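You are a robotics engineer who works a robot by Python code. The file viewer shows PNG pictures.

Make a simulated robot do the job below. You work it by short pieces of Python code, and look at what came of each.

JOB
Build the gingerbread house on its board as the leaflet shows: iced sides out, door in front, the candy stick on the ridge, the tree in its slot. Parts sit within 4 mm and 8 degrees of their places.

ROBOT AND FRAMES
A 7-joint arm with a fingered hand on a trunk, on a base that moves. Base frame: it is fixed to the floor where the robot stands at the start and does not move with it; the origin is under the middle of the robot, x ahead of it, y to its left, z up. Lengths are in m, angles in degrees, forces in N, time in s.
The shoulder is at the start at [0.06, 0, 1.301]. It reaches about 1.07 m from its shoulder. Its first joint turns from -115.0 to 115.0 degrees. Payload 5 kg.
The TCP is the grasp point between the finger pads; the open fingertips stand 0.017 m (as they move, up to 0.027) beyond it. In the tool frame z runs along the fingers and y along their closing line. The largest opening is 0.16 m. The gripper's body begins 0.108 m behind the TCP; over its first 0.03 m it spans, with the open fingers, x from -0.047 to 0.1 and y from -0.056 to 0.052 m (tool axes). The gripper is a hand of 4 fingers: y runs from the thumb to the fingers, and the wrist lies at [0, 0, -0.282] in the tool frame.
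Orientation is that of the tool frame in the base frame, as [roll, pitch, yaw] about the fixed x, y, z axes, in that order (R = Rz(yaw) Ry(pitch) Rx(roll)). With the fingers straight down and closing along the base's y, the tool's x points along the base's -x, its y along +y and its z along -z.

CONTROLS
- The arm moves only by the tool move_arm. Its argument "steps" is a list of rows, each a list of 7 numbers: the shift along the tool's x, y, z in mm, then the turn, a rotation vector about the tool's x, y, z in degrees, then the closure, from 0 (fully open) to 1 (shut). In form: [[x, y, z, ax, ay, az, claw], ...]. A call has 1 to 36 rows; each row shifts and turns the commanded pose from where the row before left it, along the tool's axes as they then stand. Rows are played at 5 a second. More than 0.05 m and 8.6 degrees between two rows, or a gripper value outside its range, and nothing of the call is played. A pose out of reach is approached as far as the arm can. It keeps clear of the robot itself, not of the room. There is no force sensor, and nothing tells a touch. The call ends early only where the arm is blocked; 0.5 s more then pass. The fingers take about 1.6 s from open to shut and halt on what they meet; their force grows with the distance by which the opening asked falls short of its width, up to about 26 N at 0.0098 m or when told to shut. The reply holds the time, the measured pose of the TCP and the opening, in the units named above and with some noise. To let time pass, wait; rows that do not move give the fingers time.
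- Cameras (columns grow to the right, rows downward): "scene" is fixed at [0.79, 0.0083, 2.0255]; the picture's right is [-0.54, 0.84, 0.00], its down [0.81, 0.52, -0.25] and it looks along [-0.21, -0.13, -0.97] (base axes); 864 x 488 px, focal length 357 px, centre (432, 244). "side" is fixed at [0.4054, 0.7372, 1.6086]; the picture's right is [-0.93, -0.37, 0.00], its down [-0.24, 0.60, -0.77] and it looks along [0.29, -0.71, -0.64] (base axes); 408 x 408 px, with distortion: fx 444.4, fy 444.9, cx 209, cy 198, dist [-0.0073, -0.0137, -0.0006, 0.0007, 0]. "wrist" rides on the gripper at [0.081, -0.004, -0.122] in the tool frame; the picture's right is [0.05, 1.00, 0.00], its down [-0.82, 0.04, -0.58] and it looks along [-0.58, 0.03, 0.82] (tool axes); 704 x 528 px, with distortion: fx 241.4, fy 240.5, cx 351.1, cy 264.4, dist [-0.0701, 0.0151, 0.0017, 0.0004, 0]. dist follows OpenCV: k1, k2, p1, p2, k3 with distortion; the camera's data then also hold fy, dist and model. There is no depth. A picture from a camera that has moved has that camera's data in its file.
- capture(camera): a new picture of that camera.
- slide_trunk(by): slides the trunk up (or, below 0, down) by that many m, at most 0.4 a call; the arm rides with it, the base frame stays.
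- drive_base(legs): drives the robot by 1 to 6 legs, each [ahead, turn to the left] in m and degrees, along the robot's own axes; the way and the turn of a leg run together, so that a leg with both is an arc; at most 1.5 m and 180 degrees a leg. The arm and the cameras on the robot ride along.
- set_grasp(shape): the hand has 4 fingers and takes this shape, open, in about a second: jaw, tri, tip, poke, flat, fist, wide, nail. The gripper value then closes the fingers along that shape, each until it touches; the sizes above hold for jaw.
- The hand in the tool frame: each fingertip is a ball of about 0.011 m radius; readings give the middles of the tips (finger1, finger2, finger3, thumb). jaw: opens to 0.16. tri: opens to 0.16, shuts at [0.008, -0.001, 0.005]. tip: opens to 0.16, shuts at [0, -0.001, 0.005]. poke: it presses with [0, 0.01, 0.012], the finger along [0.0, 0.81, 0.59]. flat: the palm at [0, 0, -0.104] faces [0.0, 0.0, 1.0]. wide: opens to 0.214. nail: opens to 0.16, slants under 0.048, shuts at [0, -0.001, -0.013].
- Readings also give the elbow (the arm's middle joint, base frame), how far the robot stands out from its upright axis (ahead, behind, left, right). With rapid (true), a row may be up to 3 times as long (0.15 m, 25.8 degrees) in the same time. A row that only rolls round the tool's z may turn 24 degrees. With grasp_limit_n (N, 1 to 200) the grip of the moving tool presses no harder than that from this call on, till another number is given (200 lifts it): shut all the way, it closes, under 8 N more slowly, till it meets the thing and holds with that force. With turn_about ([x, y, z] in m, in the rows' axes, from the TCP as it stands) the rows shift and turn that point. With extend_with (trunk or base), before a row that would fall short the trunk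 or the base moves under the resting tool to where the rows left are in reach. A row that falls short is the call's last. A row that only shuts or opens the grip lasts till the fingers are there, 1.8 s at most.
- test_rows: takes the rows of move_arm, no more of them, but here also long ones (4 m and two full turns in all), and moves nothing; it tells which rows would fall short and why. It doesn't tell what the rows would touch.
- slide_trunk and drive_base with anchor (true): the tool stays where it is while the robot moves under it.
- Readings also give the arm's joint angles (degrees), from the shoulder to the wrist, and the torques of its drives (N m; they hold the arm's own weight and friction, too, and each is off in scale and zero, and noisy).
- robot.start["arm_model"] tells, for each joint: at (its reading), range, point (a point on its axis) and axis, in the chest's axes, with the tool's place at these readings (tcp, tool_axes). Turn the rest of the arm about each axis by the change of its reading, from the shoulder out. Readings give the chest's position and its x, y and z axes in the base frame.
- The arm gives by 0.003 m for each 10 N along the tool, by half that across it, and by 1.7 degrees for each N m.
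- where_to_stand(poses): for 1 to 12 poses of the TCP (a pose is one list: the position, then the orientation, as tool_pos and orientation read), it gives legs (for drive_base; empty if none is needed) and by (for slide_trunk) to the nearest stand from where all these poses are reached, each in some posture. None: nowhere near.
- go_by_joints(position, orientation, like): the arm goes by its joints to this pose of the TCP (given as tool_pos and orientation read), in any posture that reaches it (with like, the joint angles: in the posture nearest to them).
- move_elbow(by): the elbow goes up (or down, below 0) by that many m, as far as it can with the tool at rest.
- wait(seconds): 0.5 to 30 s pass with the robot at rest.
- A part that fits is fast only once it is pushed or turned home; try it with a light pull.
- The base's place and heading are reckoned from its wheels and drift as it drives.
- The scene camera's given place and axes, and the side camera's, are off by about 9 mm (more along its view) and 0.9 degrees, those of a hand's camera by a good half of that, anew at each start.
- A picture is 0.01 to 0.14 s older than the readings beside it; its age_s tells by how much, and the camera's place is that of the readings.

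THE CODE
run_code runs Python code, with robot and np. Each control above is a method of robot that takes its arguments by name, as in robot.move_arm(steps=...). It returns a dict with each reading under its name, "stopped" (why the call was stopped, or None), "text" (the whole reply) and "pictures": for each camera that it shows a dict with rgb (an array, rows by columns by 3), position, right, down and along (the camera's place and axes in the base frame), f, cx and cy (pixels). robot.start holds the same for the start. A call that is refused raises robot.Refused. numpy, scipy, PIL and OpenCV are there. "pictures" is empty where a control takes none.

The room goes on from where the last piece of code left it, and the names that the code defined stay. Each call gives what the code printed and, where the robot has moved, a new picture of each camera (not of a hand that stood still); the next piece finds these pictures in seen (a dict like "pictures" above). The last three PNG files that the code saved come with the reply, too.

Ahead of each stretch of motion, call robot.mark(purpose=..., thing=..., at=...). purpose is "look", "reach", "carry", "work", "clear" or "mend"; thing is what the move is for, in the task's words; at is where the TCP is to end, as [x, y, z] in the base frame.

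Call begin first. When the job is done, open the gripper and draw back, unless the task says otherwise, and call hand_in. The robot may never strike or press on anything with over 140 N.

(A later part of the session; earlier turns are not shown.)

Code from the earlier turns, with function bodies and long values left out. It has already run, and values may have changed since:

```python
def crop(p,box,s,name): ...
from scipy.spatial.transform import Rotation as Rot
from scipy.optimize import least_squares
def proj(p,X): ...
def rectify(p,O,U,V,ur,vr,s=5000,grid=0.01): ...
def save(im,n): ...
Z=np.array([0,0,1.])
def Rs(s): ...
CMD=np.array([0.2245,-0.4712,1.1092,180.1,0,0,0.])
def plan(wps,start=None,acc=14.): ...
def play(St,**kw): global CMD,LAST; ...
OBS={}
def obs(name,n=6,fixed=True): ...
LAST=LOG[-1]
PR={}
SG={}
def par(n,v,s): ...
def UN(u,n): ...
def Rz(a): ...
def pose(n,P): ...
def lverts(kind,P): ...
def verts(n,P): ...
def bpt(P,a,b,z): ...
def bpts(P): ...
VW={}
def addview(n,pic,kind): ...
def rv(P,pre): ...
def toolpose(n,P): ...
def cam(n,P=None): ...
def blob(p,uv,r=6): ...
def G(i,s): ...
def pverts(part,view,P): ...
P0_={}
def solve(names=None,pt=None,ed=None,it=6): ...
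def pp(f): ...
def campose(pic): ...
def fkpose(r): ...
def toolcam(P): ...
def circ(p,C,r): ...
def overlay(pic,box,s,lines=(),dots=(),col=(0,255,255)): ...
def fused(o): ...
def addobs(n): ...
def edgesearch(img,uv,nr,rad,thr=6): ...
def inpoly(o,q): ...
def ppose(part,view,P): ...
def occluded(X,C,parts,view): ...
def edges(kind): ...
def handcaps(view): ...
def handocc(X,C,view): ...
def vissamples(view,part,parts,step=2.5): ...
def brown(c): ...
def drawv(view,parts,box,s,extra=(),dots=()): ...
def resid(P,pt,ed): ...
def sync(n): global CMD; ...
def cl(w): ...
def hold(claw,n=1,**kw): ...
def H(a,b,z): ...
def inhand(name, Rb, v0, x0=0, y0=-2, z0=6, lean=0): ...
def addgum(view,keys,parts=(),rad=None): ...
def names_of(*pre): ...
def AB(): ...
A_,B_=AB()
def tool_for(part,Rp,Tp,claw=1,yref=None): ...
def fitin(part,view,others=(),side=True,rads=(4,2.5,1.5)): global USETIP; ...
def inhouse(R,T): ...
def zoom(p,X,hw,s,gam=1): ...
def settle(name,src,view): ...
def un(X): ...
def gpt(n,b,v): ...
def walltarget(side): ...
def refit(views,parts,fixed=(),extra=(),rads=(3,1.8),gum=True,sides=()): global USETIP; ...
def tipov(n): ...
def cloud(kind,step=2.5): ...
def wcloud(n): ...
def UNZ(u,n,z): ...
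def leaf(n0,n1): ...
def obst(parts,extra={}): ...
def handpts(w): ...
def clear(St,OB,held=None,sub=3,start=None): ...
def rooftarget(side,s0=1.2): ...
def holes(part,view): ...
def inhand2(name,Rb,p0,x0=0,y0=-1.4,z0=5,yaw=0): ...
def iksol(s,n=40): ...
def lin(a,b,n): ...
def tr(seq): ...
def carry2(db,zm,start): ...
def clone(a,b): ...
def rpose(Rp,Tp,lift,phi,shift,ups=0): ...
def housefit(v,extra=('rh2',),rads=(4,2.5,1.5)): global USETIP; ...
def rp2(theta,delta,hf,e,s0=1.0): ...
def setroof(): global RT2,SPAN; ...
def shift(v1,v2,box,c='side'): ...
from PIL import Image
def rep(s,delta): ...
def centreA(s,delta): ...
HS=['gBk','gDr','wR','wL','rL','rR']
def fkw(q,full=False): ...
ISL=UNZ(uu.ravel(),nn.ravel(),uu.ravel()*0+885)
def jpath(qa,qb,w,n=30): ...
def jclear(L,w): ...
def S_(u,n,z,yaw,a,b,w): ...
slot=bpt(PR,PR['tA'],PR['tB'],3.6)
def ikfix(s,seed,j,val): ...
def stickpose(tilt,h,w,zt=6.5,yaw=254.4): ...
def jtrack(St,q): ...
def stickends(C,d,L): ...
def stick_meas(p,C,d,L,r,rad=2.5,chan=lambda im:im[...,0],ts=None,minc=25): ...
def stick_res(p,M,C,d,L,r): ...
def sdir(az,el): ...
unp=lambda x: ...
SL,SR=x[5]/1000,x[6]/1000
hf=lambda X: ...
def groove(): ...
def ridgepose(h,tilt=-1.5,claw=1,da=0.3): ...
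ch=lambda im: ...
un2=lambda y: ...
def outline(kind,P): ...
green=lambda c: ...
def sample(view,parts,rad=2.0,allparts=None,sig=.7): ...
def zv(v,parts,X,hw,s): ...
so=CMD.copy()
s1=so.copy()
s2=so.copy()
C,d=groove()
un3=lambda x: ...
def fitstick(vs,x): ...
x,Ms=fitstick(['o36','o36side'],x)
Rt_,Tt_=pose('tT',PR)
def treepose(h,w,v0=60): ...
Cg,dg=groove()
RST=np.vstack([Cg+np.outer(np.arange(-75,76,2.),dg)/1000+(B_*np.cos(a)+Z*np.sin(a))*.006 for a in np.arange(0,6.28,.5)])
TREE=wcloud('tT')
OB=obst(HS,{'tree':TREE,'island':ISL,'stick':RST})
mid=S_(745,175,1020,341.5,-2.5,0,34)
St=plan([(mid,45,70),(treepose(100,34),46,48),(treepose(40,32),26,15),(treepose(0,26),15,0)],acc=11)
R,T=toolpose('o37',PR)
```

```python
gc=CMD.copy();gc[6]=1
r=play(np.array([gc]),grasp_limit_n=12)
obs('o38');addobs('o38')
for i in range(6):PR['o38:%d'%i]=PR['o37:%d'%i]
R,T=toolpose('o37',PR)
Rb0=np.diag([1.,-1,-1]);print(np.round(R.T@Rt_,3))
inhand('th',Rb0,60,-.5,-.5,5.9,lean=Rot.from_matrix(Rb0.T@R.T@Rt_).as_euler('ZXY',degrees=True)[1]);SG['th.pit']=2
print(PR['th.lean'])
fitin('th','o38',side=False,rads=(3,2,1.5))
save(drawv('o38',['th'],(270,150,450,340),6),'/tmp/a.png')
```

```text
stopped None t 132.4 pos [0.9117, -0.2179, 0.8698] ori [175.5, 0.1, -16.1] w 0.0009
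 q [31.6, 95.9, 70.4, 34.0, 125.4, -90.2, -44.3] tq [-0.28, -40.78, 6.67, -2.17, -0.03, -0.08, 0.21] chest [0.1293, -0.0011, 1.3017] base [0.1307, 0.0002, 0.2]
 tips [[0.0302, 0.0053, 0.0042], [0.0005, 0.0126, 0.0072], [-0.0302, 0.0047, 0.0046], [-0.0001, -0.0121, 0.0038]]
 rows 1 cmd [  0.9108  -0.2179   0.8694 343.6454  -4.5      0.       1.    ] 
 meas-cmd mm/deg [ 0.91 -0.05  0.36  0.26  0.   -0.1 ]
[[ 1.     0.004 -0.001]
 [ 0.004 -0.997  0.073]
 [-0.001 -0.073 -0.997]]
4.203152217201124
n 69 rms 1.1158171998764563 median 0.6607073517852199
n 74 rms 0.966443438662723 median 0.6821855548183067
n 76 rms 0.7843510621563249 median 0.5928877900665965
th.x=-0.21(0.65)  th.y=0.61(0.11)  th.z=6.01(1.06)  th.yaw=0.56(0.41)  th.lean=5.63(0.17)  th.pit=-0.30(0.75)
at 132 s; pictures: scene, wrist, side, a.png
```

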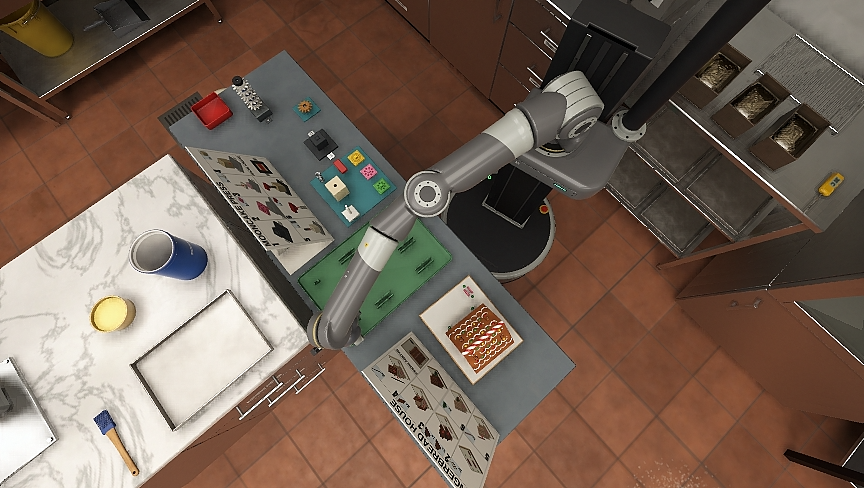

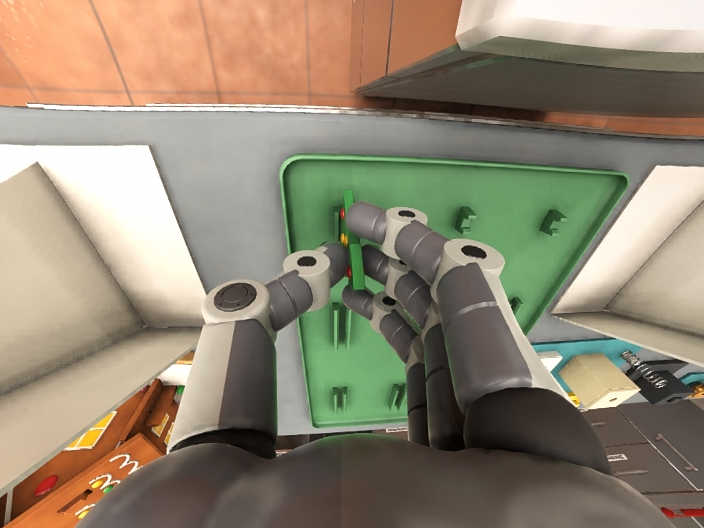

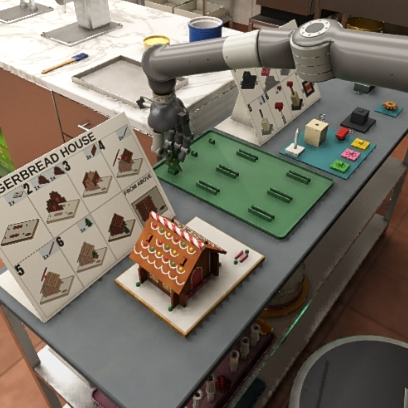

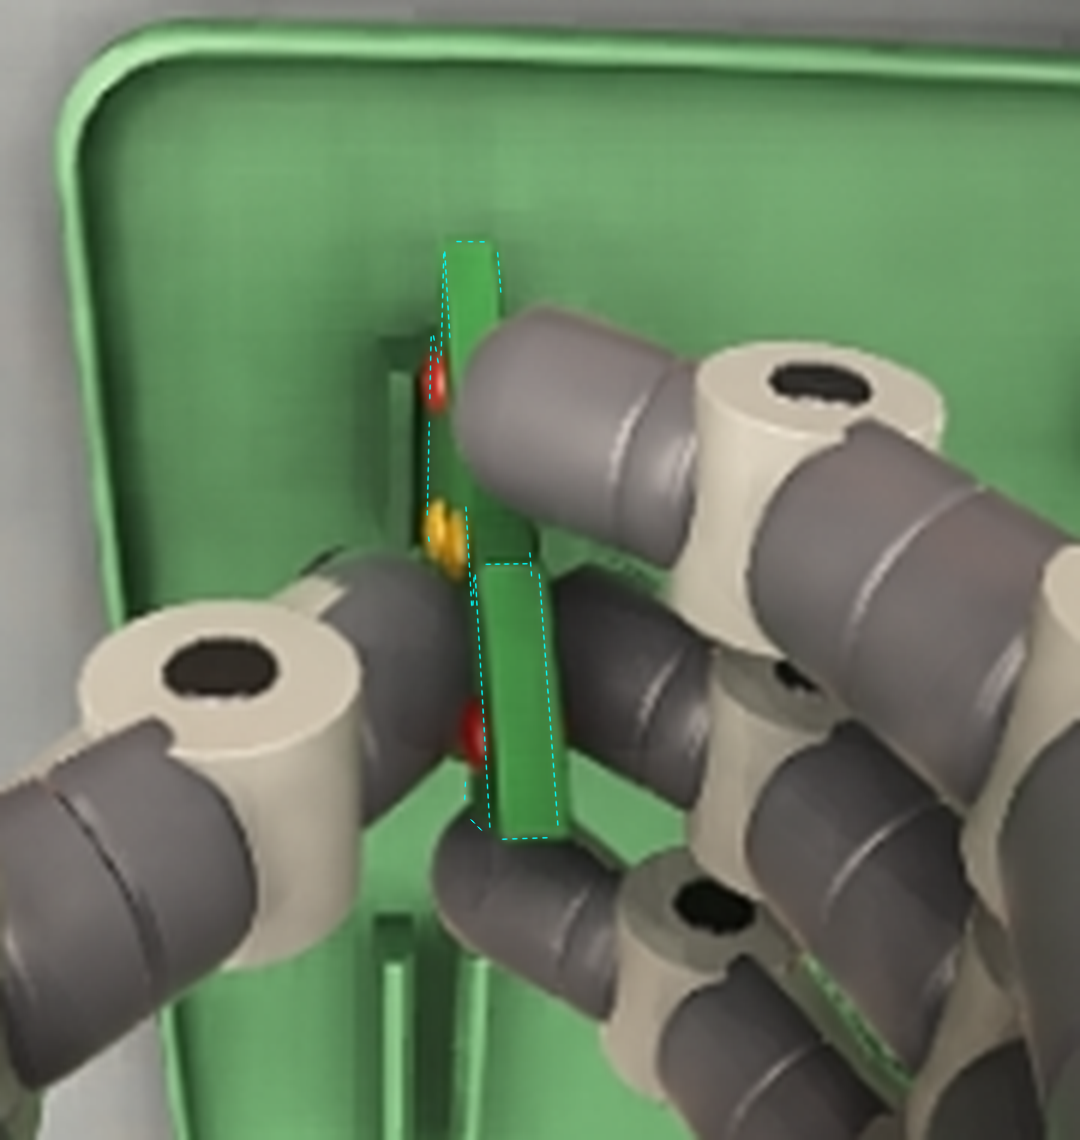

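```python
PR['th.lean']=6.8;PR['th.y']=.9
def slotpose(h,dA=-0.2,dB=0,claw=1):
    T=bpt(PR,PR['tA']+dA,PR['tB']+dB,3.6+h);return tool_for('th',Rz(PR['byaw']-90),T,claw,yref=252)
sync('o38')
up=CMD.copy();up[2]+=.065
print(slotpose(0),un(slotpose(0)[:3]))
St=plan([(up,18,35),(slotpose(62),44,30),(slotpose(22),16,0)],acc=10)
OB=obst(HS,{'island':ISL,'stick':RST});print(len(St),tr(np.vstack([St,slotpose(0)])));clear(np.vstack([St,slotpose(0)]),OB,'th')
for s in St[::2]:print(un(s[:3]),np.round(s[3:6]))
print(np.round(jtrack(np.vstack([St,slotpose(0)]),np.array(LAST['joint angles']))[::4]))
```

```text
sync [  0.9115  -0.2173   0.87   343.8212  -4.5932  -0.0635   1.    ]
[  0.6101   0.0417   0.8838 251.1854  -6.8026  -0.2381   1.    ] [574.7 209.2 883.8]
18 OK
hand-gDr 36.8 @19.0; hand-wR 34.2 @19.0; hand-rR 18.0 @18.7; hand-leaflet 36.7 @6.3; held-rR 24.6 @16.0; held-gDr 32.5 @19.0; held-wR 39.8 @19.0  of 19
[936.   44.  877.9] [344.  -5.  -0.]
[934.7  44.6 914.4] [343.  -5.  -0.]
[892.2  64.  936.3] [333.  -5.  -0.]
[831.1  91.9 938.1] [317.  -5.  -0.]
[770.  119.9 939.9] [301.  -6.  -0.]
[708.9 147.9 941.8] [286.  -6.  -0.]
[647.7 175.8 943.6] [270.  -6.  -0.]
[591.7 201.5 945. ] [256.  -7.  -0.]
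[574.7 209.2 912.7] [251.  -7.  -0.]
[[ 32.  95.  70.  35. 126. -91. -44.   0.]
 [ 41.  87.  71.  58. 127. -94. -19.   0.]
 [ 50.  83.  71.  87. 126. -92.  31.   0.]
 [ 54.  81.  73. 109. 125. -89.  78.   0.]
 [ 54.  86.  72. 119. 117. -86. 106.   0.]]
at 132 s; pictures: scene, wrist, side
```

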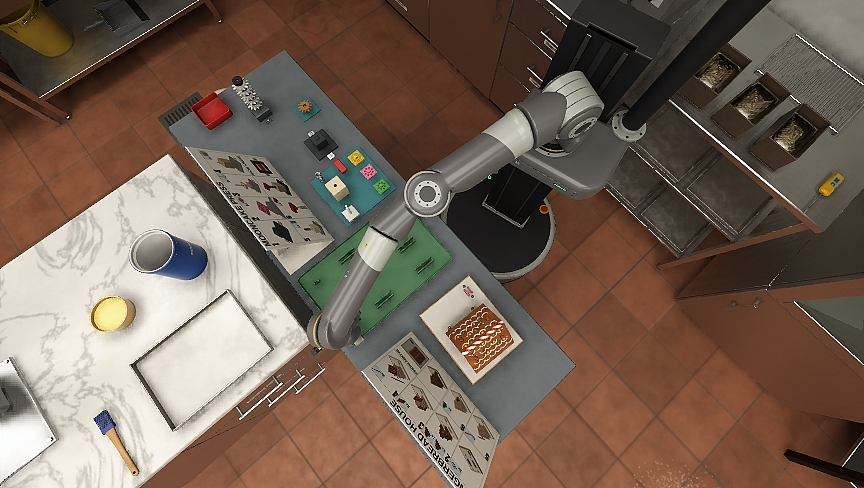

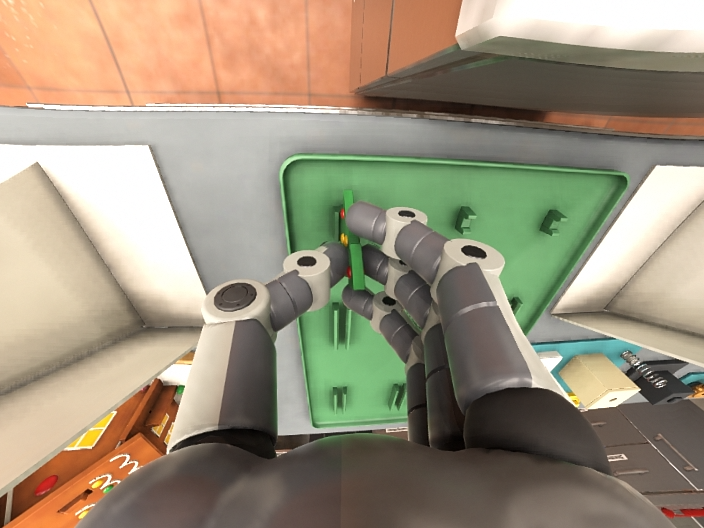

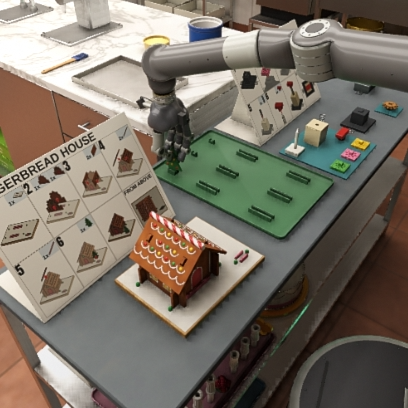

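```python
robot.mark(purpose='carry',thing='tree',at=[float(v) for v in slotpose(0)[:3]])
r=play(St)
obs('o39');addobs('o39')
refit({'o39':['rR','rL','gDr','wR'],'o39side':['rL','rR']},[],fixed=HS+['th'],rads=(2.5,1.5))
fitin('th','o39',others=HS,side=True,rads=(3,2,1.5))
def slotlines(p):
    L=[]
    for sg in(-1,1):
        for a,z in((4.1,0),(4.1,7),(6.3,10),(9,10),(10,0)):
            L.append(proj(p,[bpt(PR,PR['tA']-.2+sg*a,PR['tB']+b,3.6+z) for b in(-14,14)]))
    return L
p=cam('o39');B=bpts(PR)
save(drawv('o39',['th','rR','gDr','wR'],(270,150,450,370),6,extra=slotlines(p),dots=proj(p,[B['t1'],B['t2']])),'/tmp/a.png')
crop(OBS['o39']['w'],(310,160,400,300),8,'/tmp/b.png')
save(drawv('o39side',['th'],(200,190,290,280),10,extra=slotlines(cam('o39side'))),'/tmp/c.png')
```

```text
stopped None t 136.5 pos [0.6111, 0.0422, 0.9056] ori [173.2, 0.2, -109.0] w 0.0001
 q [41.5, 63.9, 52.7, 118.4, 124.1, -55.5, 91.6] tq [0.05, -25.14, 8.74, -1.94, 0.14, 0.0, 0.2] chest [0.1303, -0.0011, 1.3014] base [0.1307, 0.0002, 0.2]
 tips [[0.0292, 0.0053, 0.0036], [0.0005, 0.0126, 0.0072], [-0.0303, 0.0033, 0.0038], [-0.0001, -0.0121, 0.0038]]
 rows 18 cmd [  0.6101   0.0417   0.9058 251.1854  -6.8026  -0.2381   1.    ] 
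 meas-cmd mm/deg [ 0.96  0.52 -0.15 -0.16  0.    0.04]
n 339 rms 0.7881980246255306 median 0.3472307622485933
n 320 rms 0.5846116816206046 median 0.3053518528885457
o39:0=0.02(0.14)  o39:1=-0.66(0.20)  o39:2=-0.44(0.19)  o39:3=-0.01(0.07)  o39:4=0.00(0.07)  o39:5=-0.09(0.07)
n 94 rms 1.5523421783876863 median 1.089377481674295
n 99 rms 1.1531817997912335 median 0.6827341808015296
n 100 rms 0.9417697894610038 median 0.5507984290499643
th.x=0.26(0.67)  th.y=2.45(0.12)  th.z=3.33(0.93)  th.yaw=5.04(0.43)  th.lean=7.66(0.16)  th.pit=2.44(0.98)
at 136 s; pictures: scene, wrist, side, a.png, b.png, c.png
```

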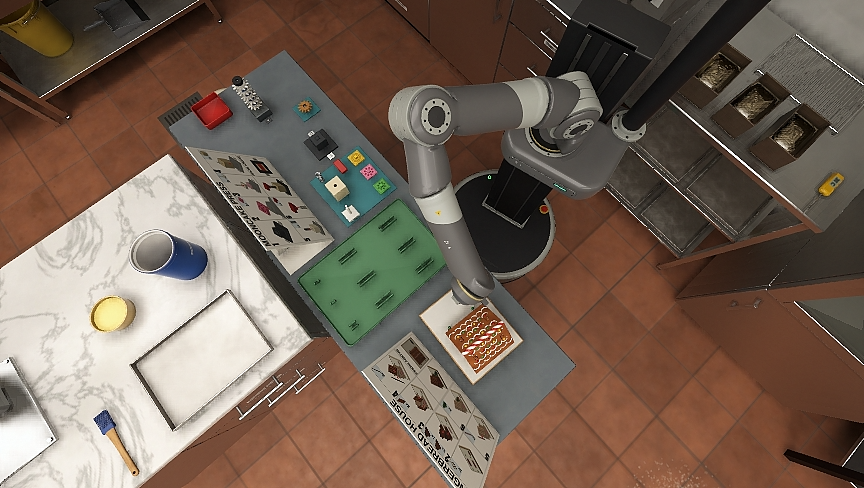

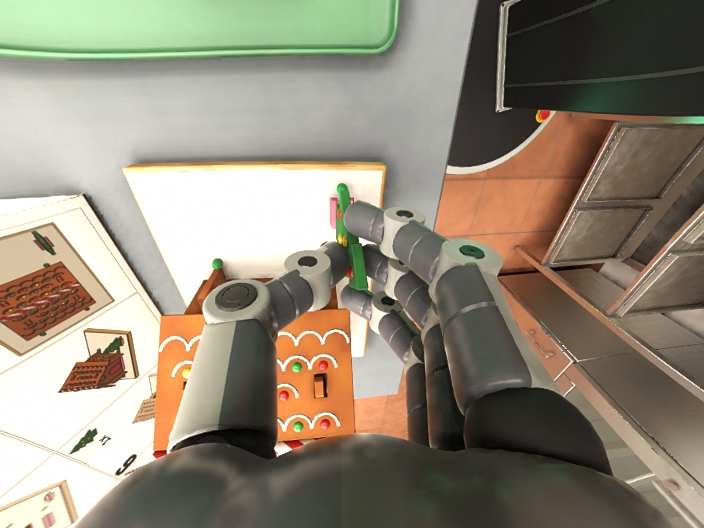

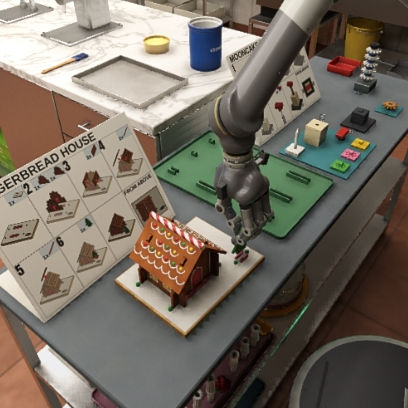

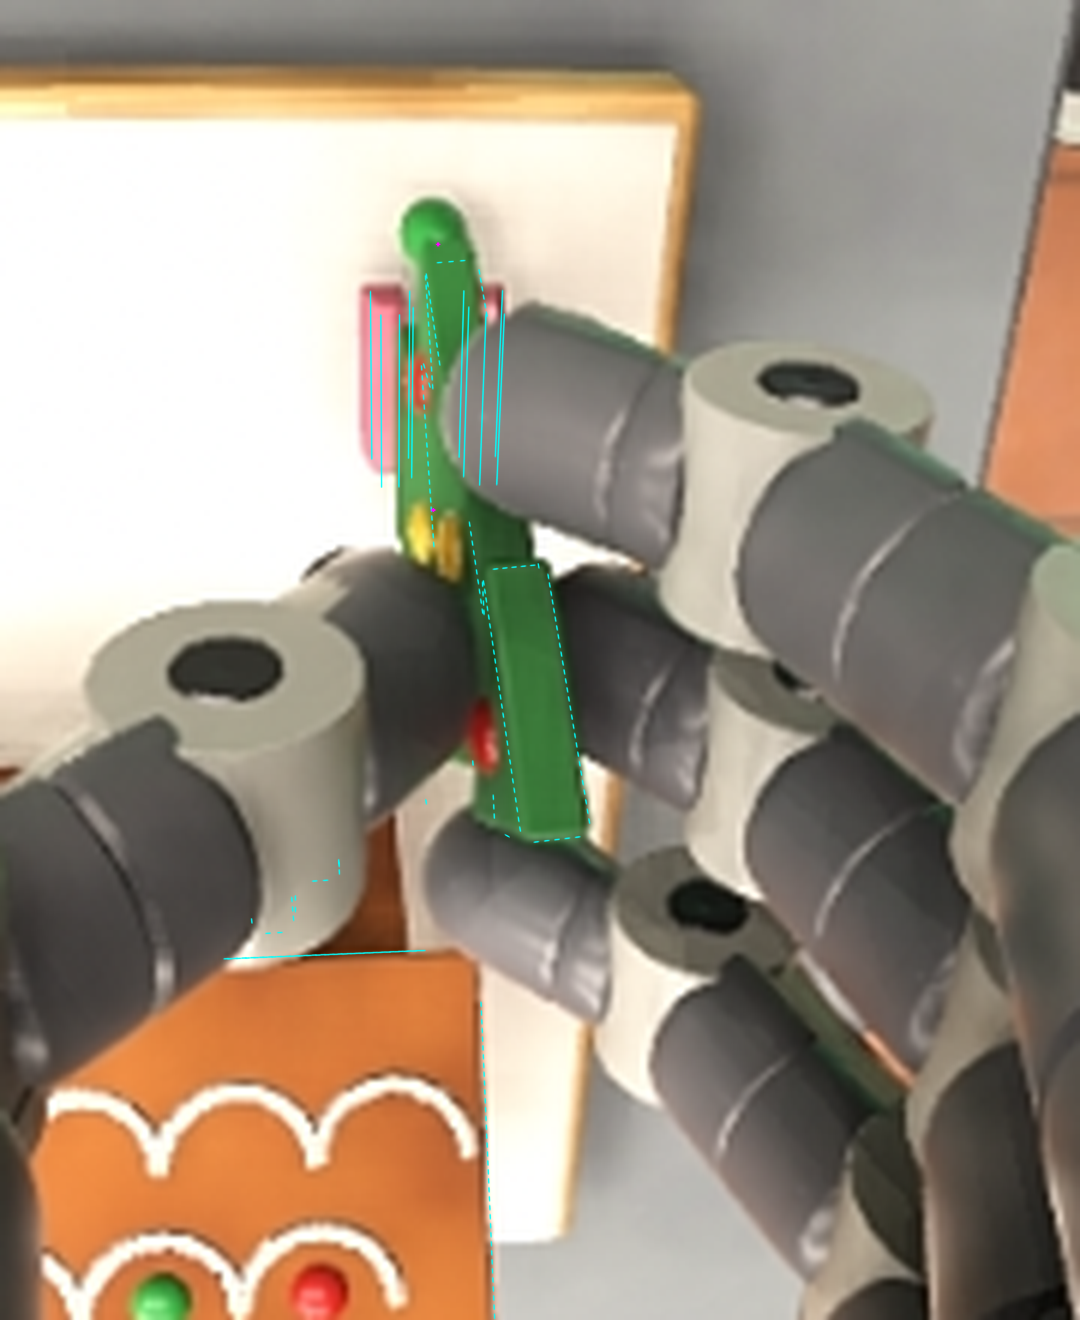

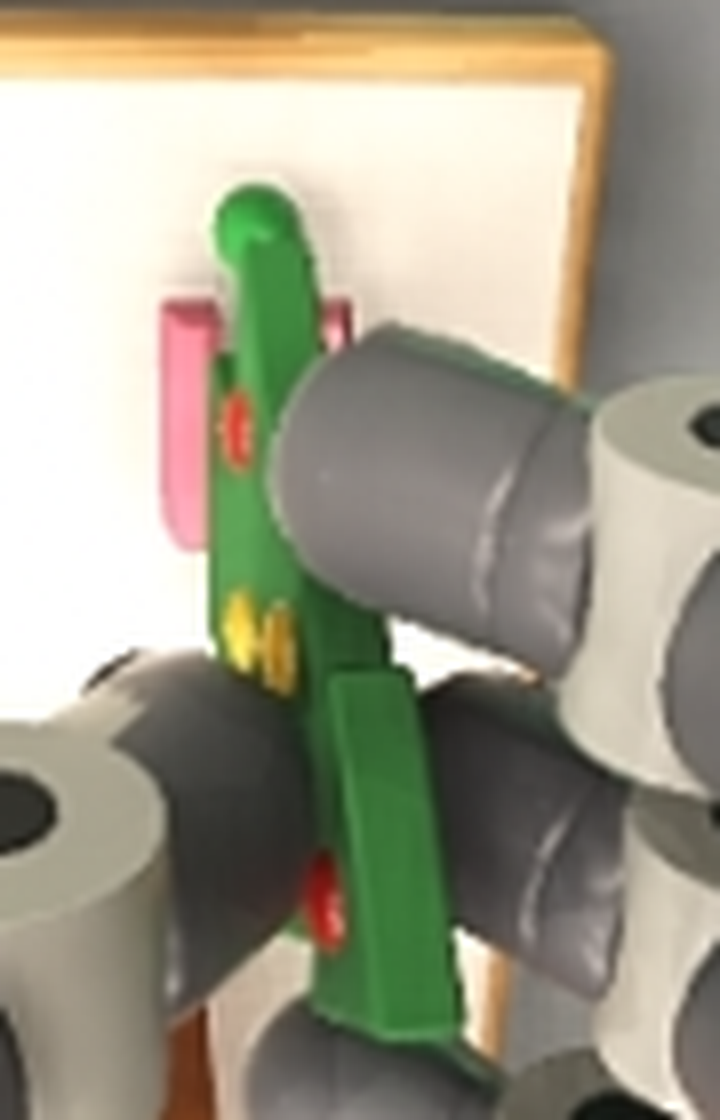

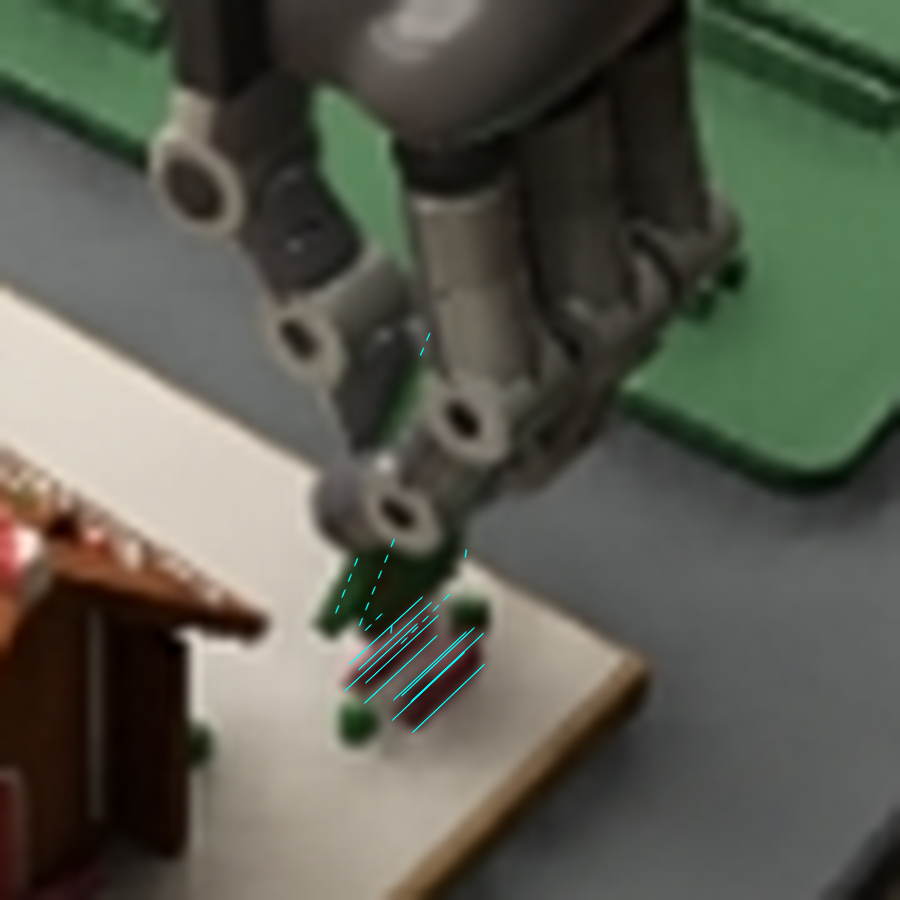

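```python
def fitth(view,init=None,rads=(2,1.5,1.2)):
    for k,v,s in[('x',-.4,.7),('y',1.5,1.5),('z',5.9,.7),('yaw',0,3),('lean',11,4),('pit',0,1.5)]:
        P0_['th.'+k]=v;SG['th.'+k]=s
        if init is None:PR['th.'+k]=v
    return fitin('th',view,others=HS,side=True,rads=rads)
fitth('o39')
save(np.hstack([drawv('o39',['th'],(325,175,385,300),10),np.array(Image.fromarray(OBS['o39']['w']['rgb']).crop((325,175,385,300)).resize((600,1250),Image.BICUBIC))]),'/tmp/a.png')
save(drawv('o39side',['th'],(215,225,265,275),18),'/tmp/c.png')
ims=[rectify(cam(v),slot+Z*z,B_,-A_,(-.045,.035),(-.025,.025),s=8000,grid=.01) for z in(0,.01) for v in['o39','o15']]
save(np.vstack([np.hstack(ims[:2]),np.hstack(ims[2:])]),'/tmp/b.png')
```

```text
n 108 rms 0.8018093363135654 median 0.39898593842397956
n 106 rms 0.6458983091489181 median 0.333155495307042
n 97 rms 0.4688314803059688 median 0.23286804254861185
th.x=-0.06(0.35)  th.y=1.06(0.09)  th.z=5.57(0.50)  th.yaw=0.49(0.32)  th.lean=10.61(0.14)  th.pit=-0.49(0.42)
at 136 s; pictures: a.png, c.png, b.png
```

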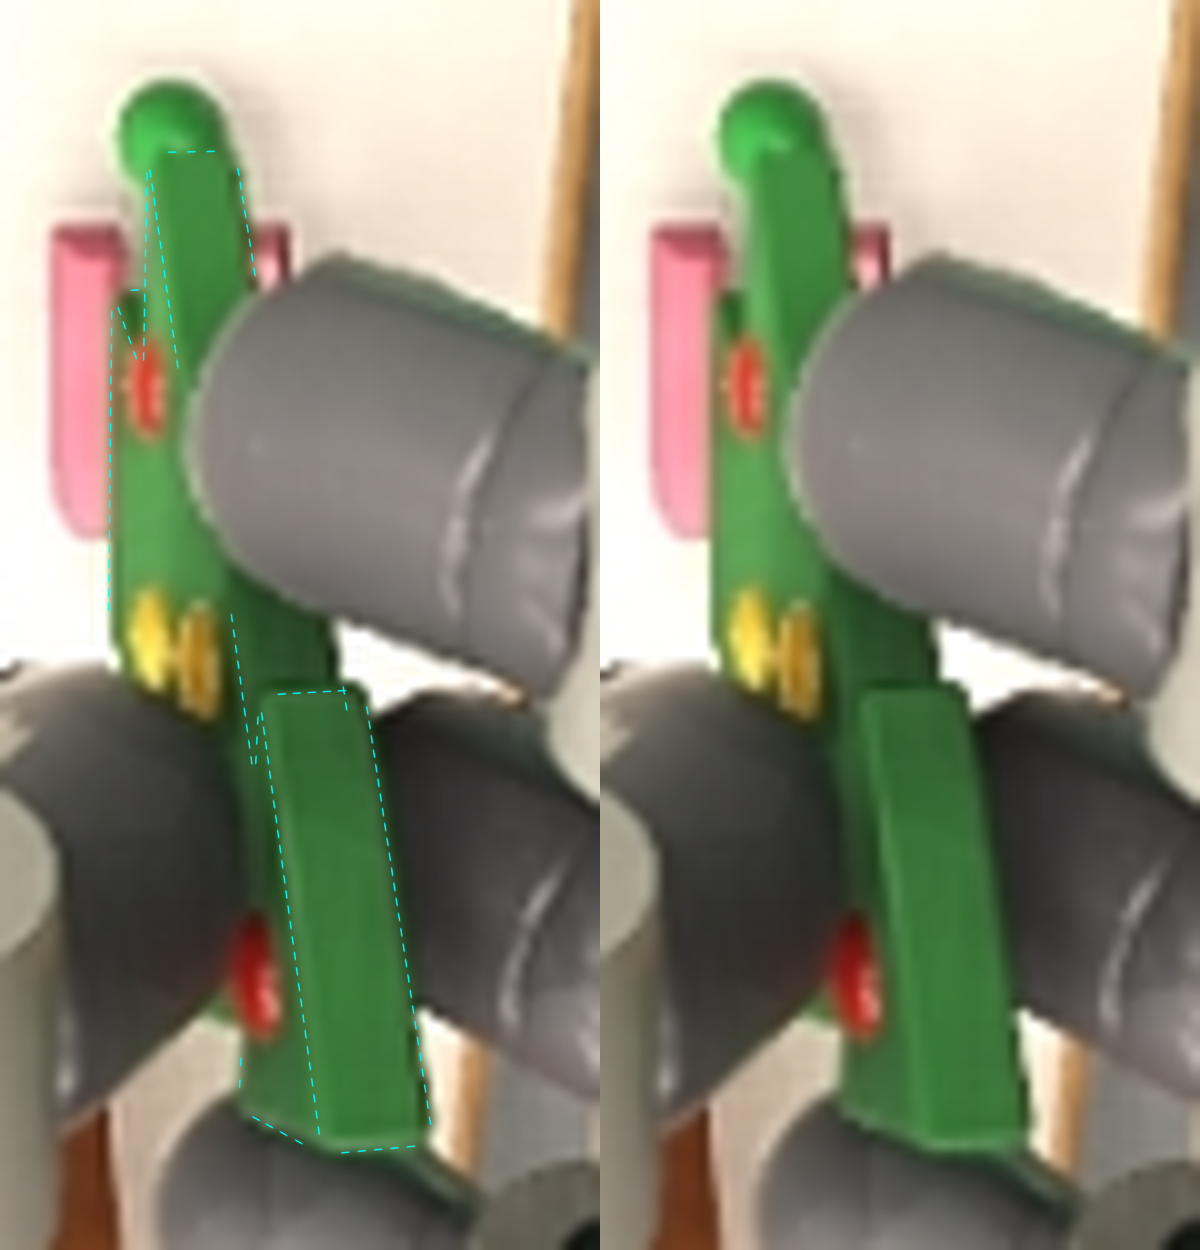

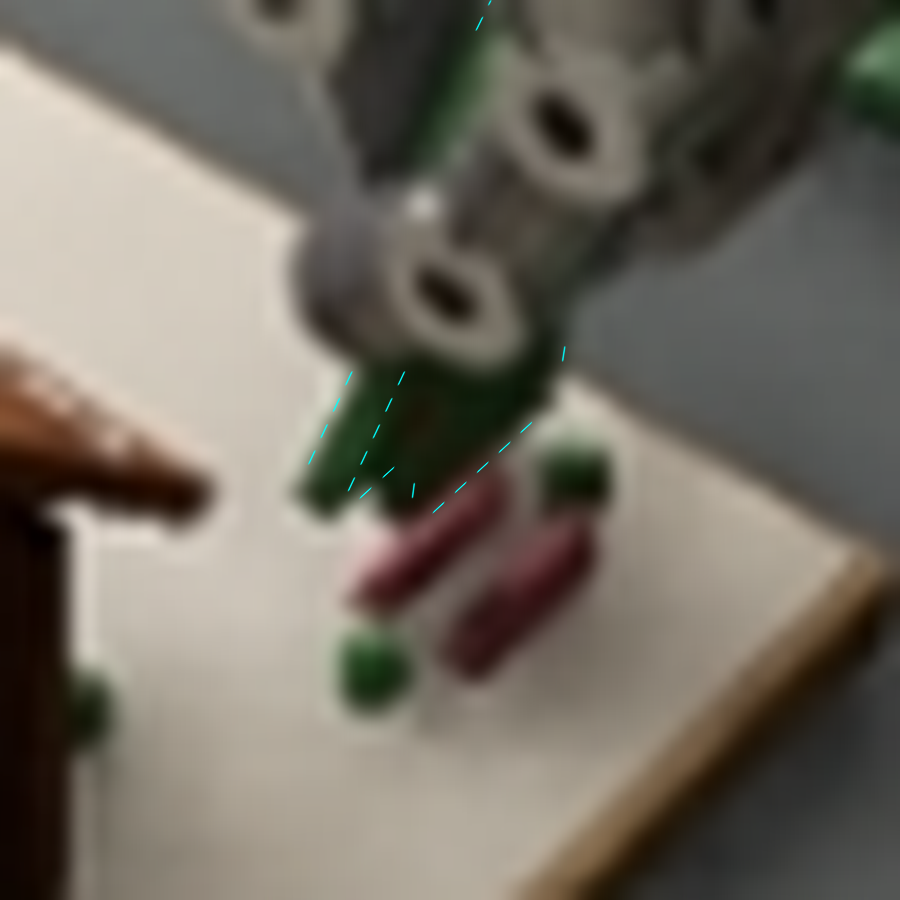

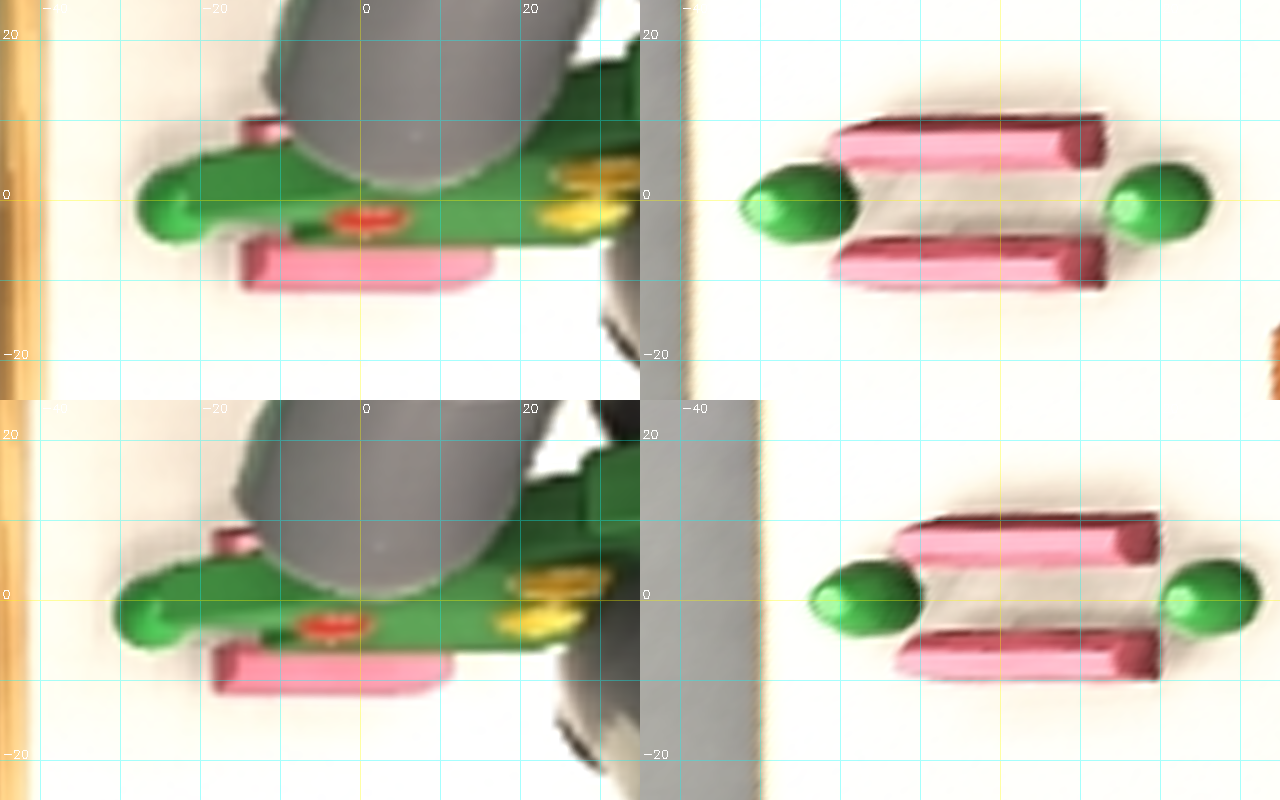

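```python
sync('o39')
g=slotpose(-0.3,.65,-.95);w1=slotpose(14,.65,-.95);print(g-CMD)
St=plan([(w1,10,3),(g,4.5,0)]);print(len(St),tr(St));clear(St,OB,'th')
r=play(St)
obs('o40');addobs('o40')
refit({'o40':['rR','rL','gDr'],'o40side':['rL','rR']},[],fixed=HS+['th'],rads=(2.5,1.5))
fitth('o40',init=False)
R,T=ppose('th','o40',PR);inhouse(R,T);print('slot',hf(bpt(PR,PR['tA']+.65,PR['tB']-.95,3.0)))
save(np.hstack([drawv('o40',['th'],(320,175,385,300),10),np.array(Image.fromarray(OBS['o40']['w']['rgb']).crop((320,175,385,300)).resize((650,1250),Image.BICUBIC))]),'/tmp/a.png')
save(drawv('o40side',['th'],(215,225,265,275),18),'/tmp/c.png')
```

```text
sync [  0.6104   0.0408   0.9049 250.8573  -6.8151  -0.1612   1.    ]
[ 0.0008 -0.0003 -0.022   0.444  -3.7988 -0.2409  0.    ]
6 OK
hand-gDr 36.6 @6.0; hand-wR 34.7 @6.0; hand-rR 18.4 @4.3; held-gDr 31.5 @0.0; held-rR 33.0 @0.0  of 6
stopped None t 138.1 pos [0.6114, 0.0413, 0.883] ori [169.6, 0.7, -108.7] w 0.0001
 q [41.1, 68.1, 51.6, 114.2, 127.3, -57.2, 86.9] tq [-0.28, -24.67, 9.08, -0.92, 0.15, 0.08, 0.18] chest [0.1303, -0.0008, 1.3015] base [0.1307, 0.0002, 0.2]
 tips [[0.0292, 0.0053, 0.0036], [0.0005, 0.0126, 0.0083], [-0.0303, 0.0033, 0.0038], [-0.0001, -0.0121, 0.0038]]
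 rows 6 cmd [  0.6111   0.0405   0.8829 251.3013 -10.6138  -0.4021   1.    ] 
 meas-cmd mm/deg [ 0.27  0.81  0.13  0.13  0.21 -0.31]
n 318 rms 0.7865881565349571 median 0.3691441051819331
n 295 rms 0.5777509467366998 median 0.3227635560055186
o40:0=-0.25(0.13)  o40:1=-0.24(0.20)  o40:2=-0.76(0.18)  o40:3=-0.02(0.08)  o40:4=0.03(0.07)  o40:5=-0.03(0.07)
n 108 rms 0.7463053552204909 median 0.2642882004445872
n 105 rms 0.6243313001329196 median 0.22990782669578202
n 99 rms 0.44514073182401404 median 0.21971670560416914
th.x=0.11(0.34)  th.y=0.87(0.09)  th.z=5.49(0.51)  th.yaw=0.41(0.35)  th.lean=10.47(0.15)  th.pit=-1.15(0.44)
  house frame mm [ -73.8 -133.2    3.2] yaw,lean,pitch [-90.06   0.05  -0.33]
slot [ -74.3 -133.8    3. ]
at 138 s; pictures: scene, wrist, side, a.png, c.png
```

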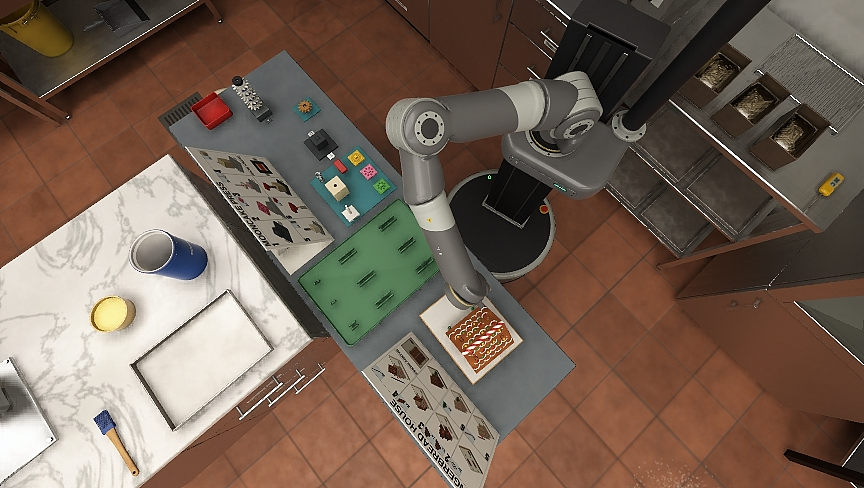

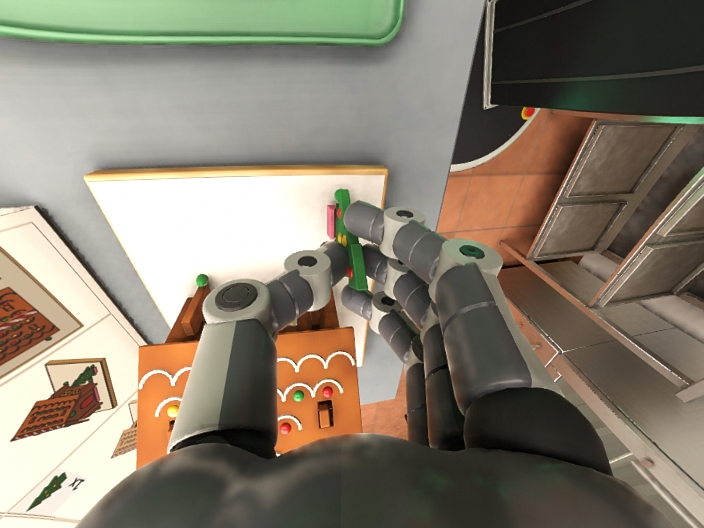

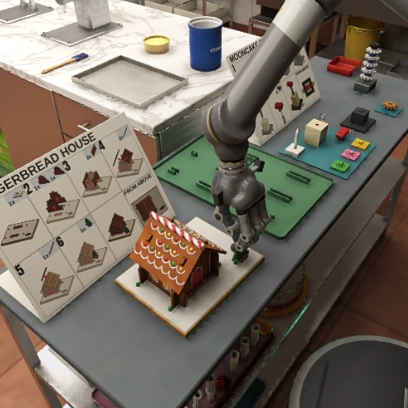

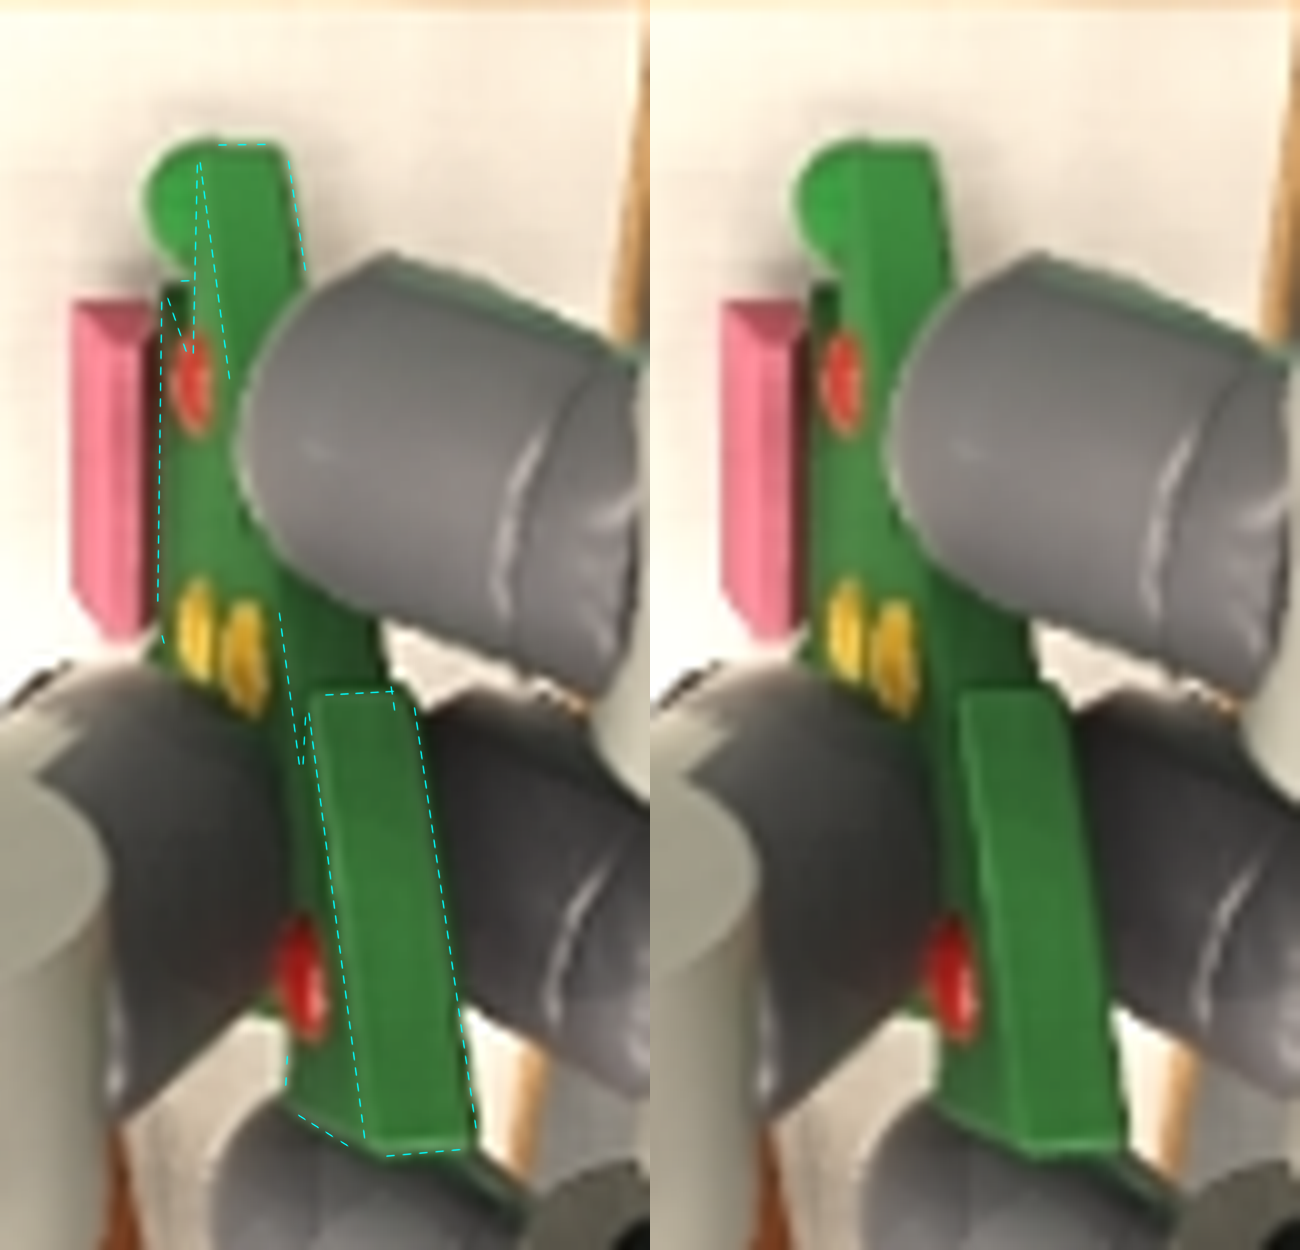

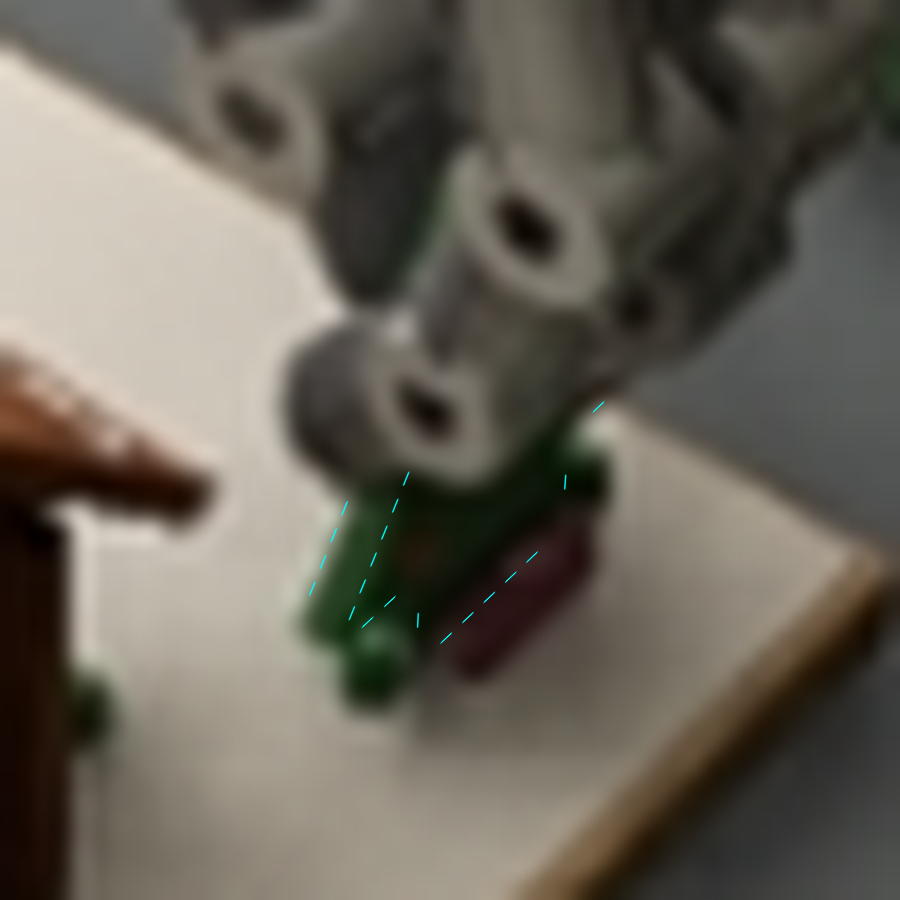

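```python
settle('tS','th','o40')
TREE=wcloud('tS');OB=obst(HS,{'tree':TREE,'island':ISL,'stick':RST})
so=CMD.copy();so[6]=cl(20)
s1=so.copy();s1[6]=cl(34);s1[2]+=.012
s2=so.copy();s2[6]=cl(60);s2[2]+=.085
fin=S_(585,60,1010,251.5,-3,0,160)
St=np.vstack([so,plan([(s1,14,6),(s2,32,35),(fin,42,0)],start=so)]);print(len(St),tr(St));clear(St[1:],OB,start=so)
for s in St:print(un(s[:3]),np.round(s[3:6]),round(160*(1-s[6])))
assert tr(St)=='OK'
```

```text
12 OK
hand-wR 37.5 @0.0; hand-rR 22.2 @0.0; hand-tree 5.7 @0.0  of 11
[575.9 208.4 882.9] [251. -11.  -0.] 20
[575.9 208.4 886.8] [251. -11.  -0.] 25
[575.9 208.4 892.5] [251. -11.  -0.] 31
[575.9 208.4 911. ] [251. -11.  -0.] 40
[576.  207.9 942. ] [251. -11.  -0.] 51
[576.7 195.  969.1] [251. -10.  -0.] 68
[578.5 167.2 979.6] [251.  -8.  -0.] 88
[580.3 137.5 988. ] [251.  -7.  -0.] 108
[582.1 107.9 996.4] [251.  -5.  -0.] 128
[ 583.6   82.2 1003.7] [251.  -4.  -0.] 145
[ 584.6   66.3 1008.2] [251.  -3.  -0.] 156
[ 585.   60. 1010.] [252.  -3.   0.] 160
at 138 s; pictures: scene, wrist, side
```

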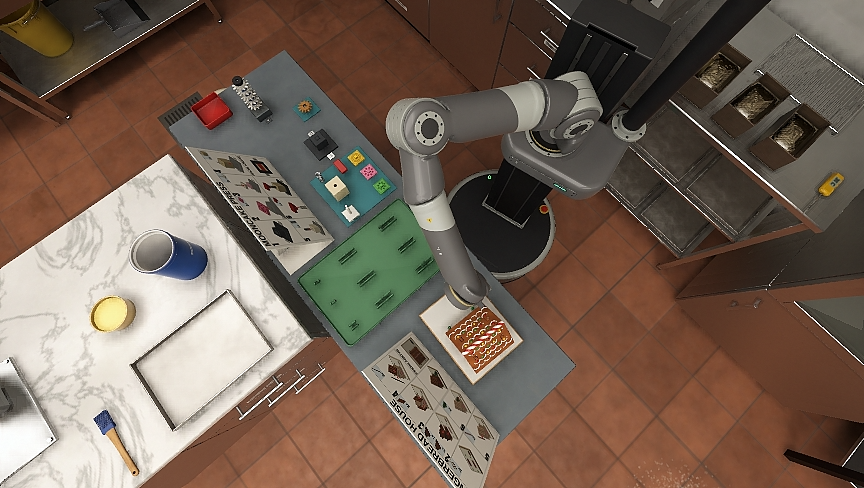

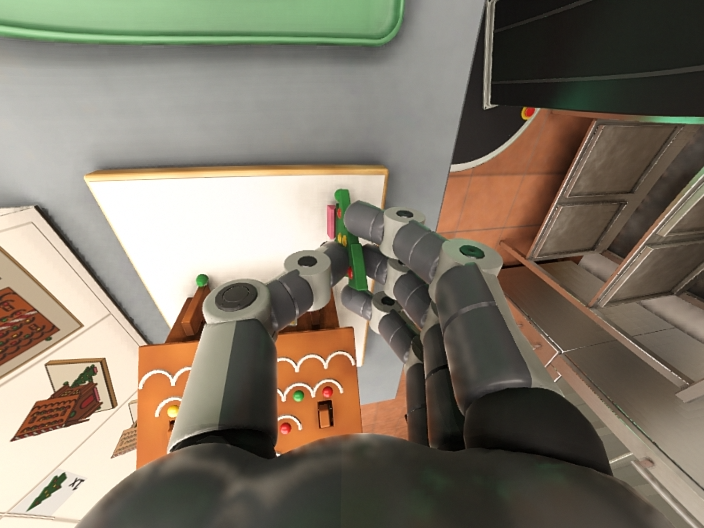

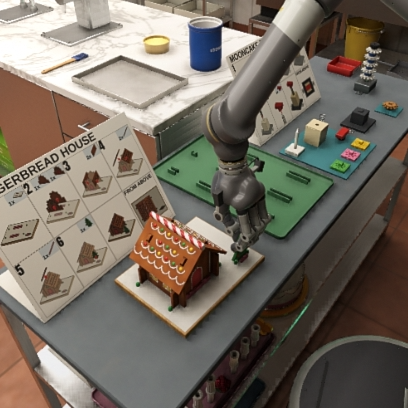

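```python
robot.mark(purpose='clear',thing='tree',at=[float(v) for v in fin[:3]])
r=play(St)
obs('o41');addobs('o41')
ALL=HS+['tS']
refit({'o41':['rR','rL','gDr','gBk'],'o41side':['rL','rR']},[],fixed=ALL,rads=(2.5,1.5))
save(drawv('o41',ALL,(160,230,440,440),5),'/tmp/a.png')
crop(OBS['o41']['side'],(105,190,285,345),7,'/tmp/b.png')
crop(OBS['o41']['scene'],(405,265,535,395),8,'/tmp/c.png')
```

```text
stopped None t 141.8 pos [0.5783, -0.1017, 1.0094] ori [176.9, 0.1, -108.1] w 0.1405
 q [69.8, 51.2, 65.0, 127.2, 132.7, -60.5, 72.2] tq [-0.74, -20.93, 8.44, -3.81, 0.14, -0.11, 0.2] chest [0.1304, -0.0008, 1.3012] base [0.1307, 0.0002, 0.2]
 tips [[0.0302, 0.0846, 0.0076], [0.0, 0.0868, 0.0074], [-0.0295, 0.0864, 0.0068], [0.0007, -0.086, 0.005]]
 rows 12 cmd [  0.5787  -0.1046   1.01   251.5     -3.       0.       0.    ] 
 meas-cmd mm/deg [-0.39  2.88 -0.6   0.41 -0.1  -0.1 ]
n 364 rms 0.9178894622608794 median 0.3584755415186546
n 347 rms 0.5955078359584236 median 0.29701153119492635
o41:0=0.39(0.30)  o41:1=-0.82(0.36)  o41:2=-0.61(0.33)  o41:3=-0.12(0.06)  o41:4=-0.00(0.07)  o41:5=-0.10(0.06)
at 142 s; pictures: scene, wrist, side, a.png, b.png, c.png
```

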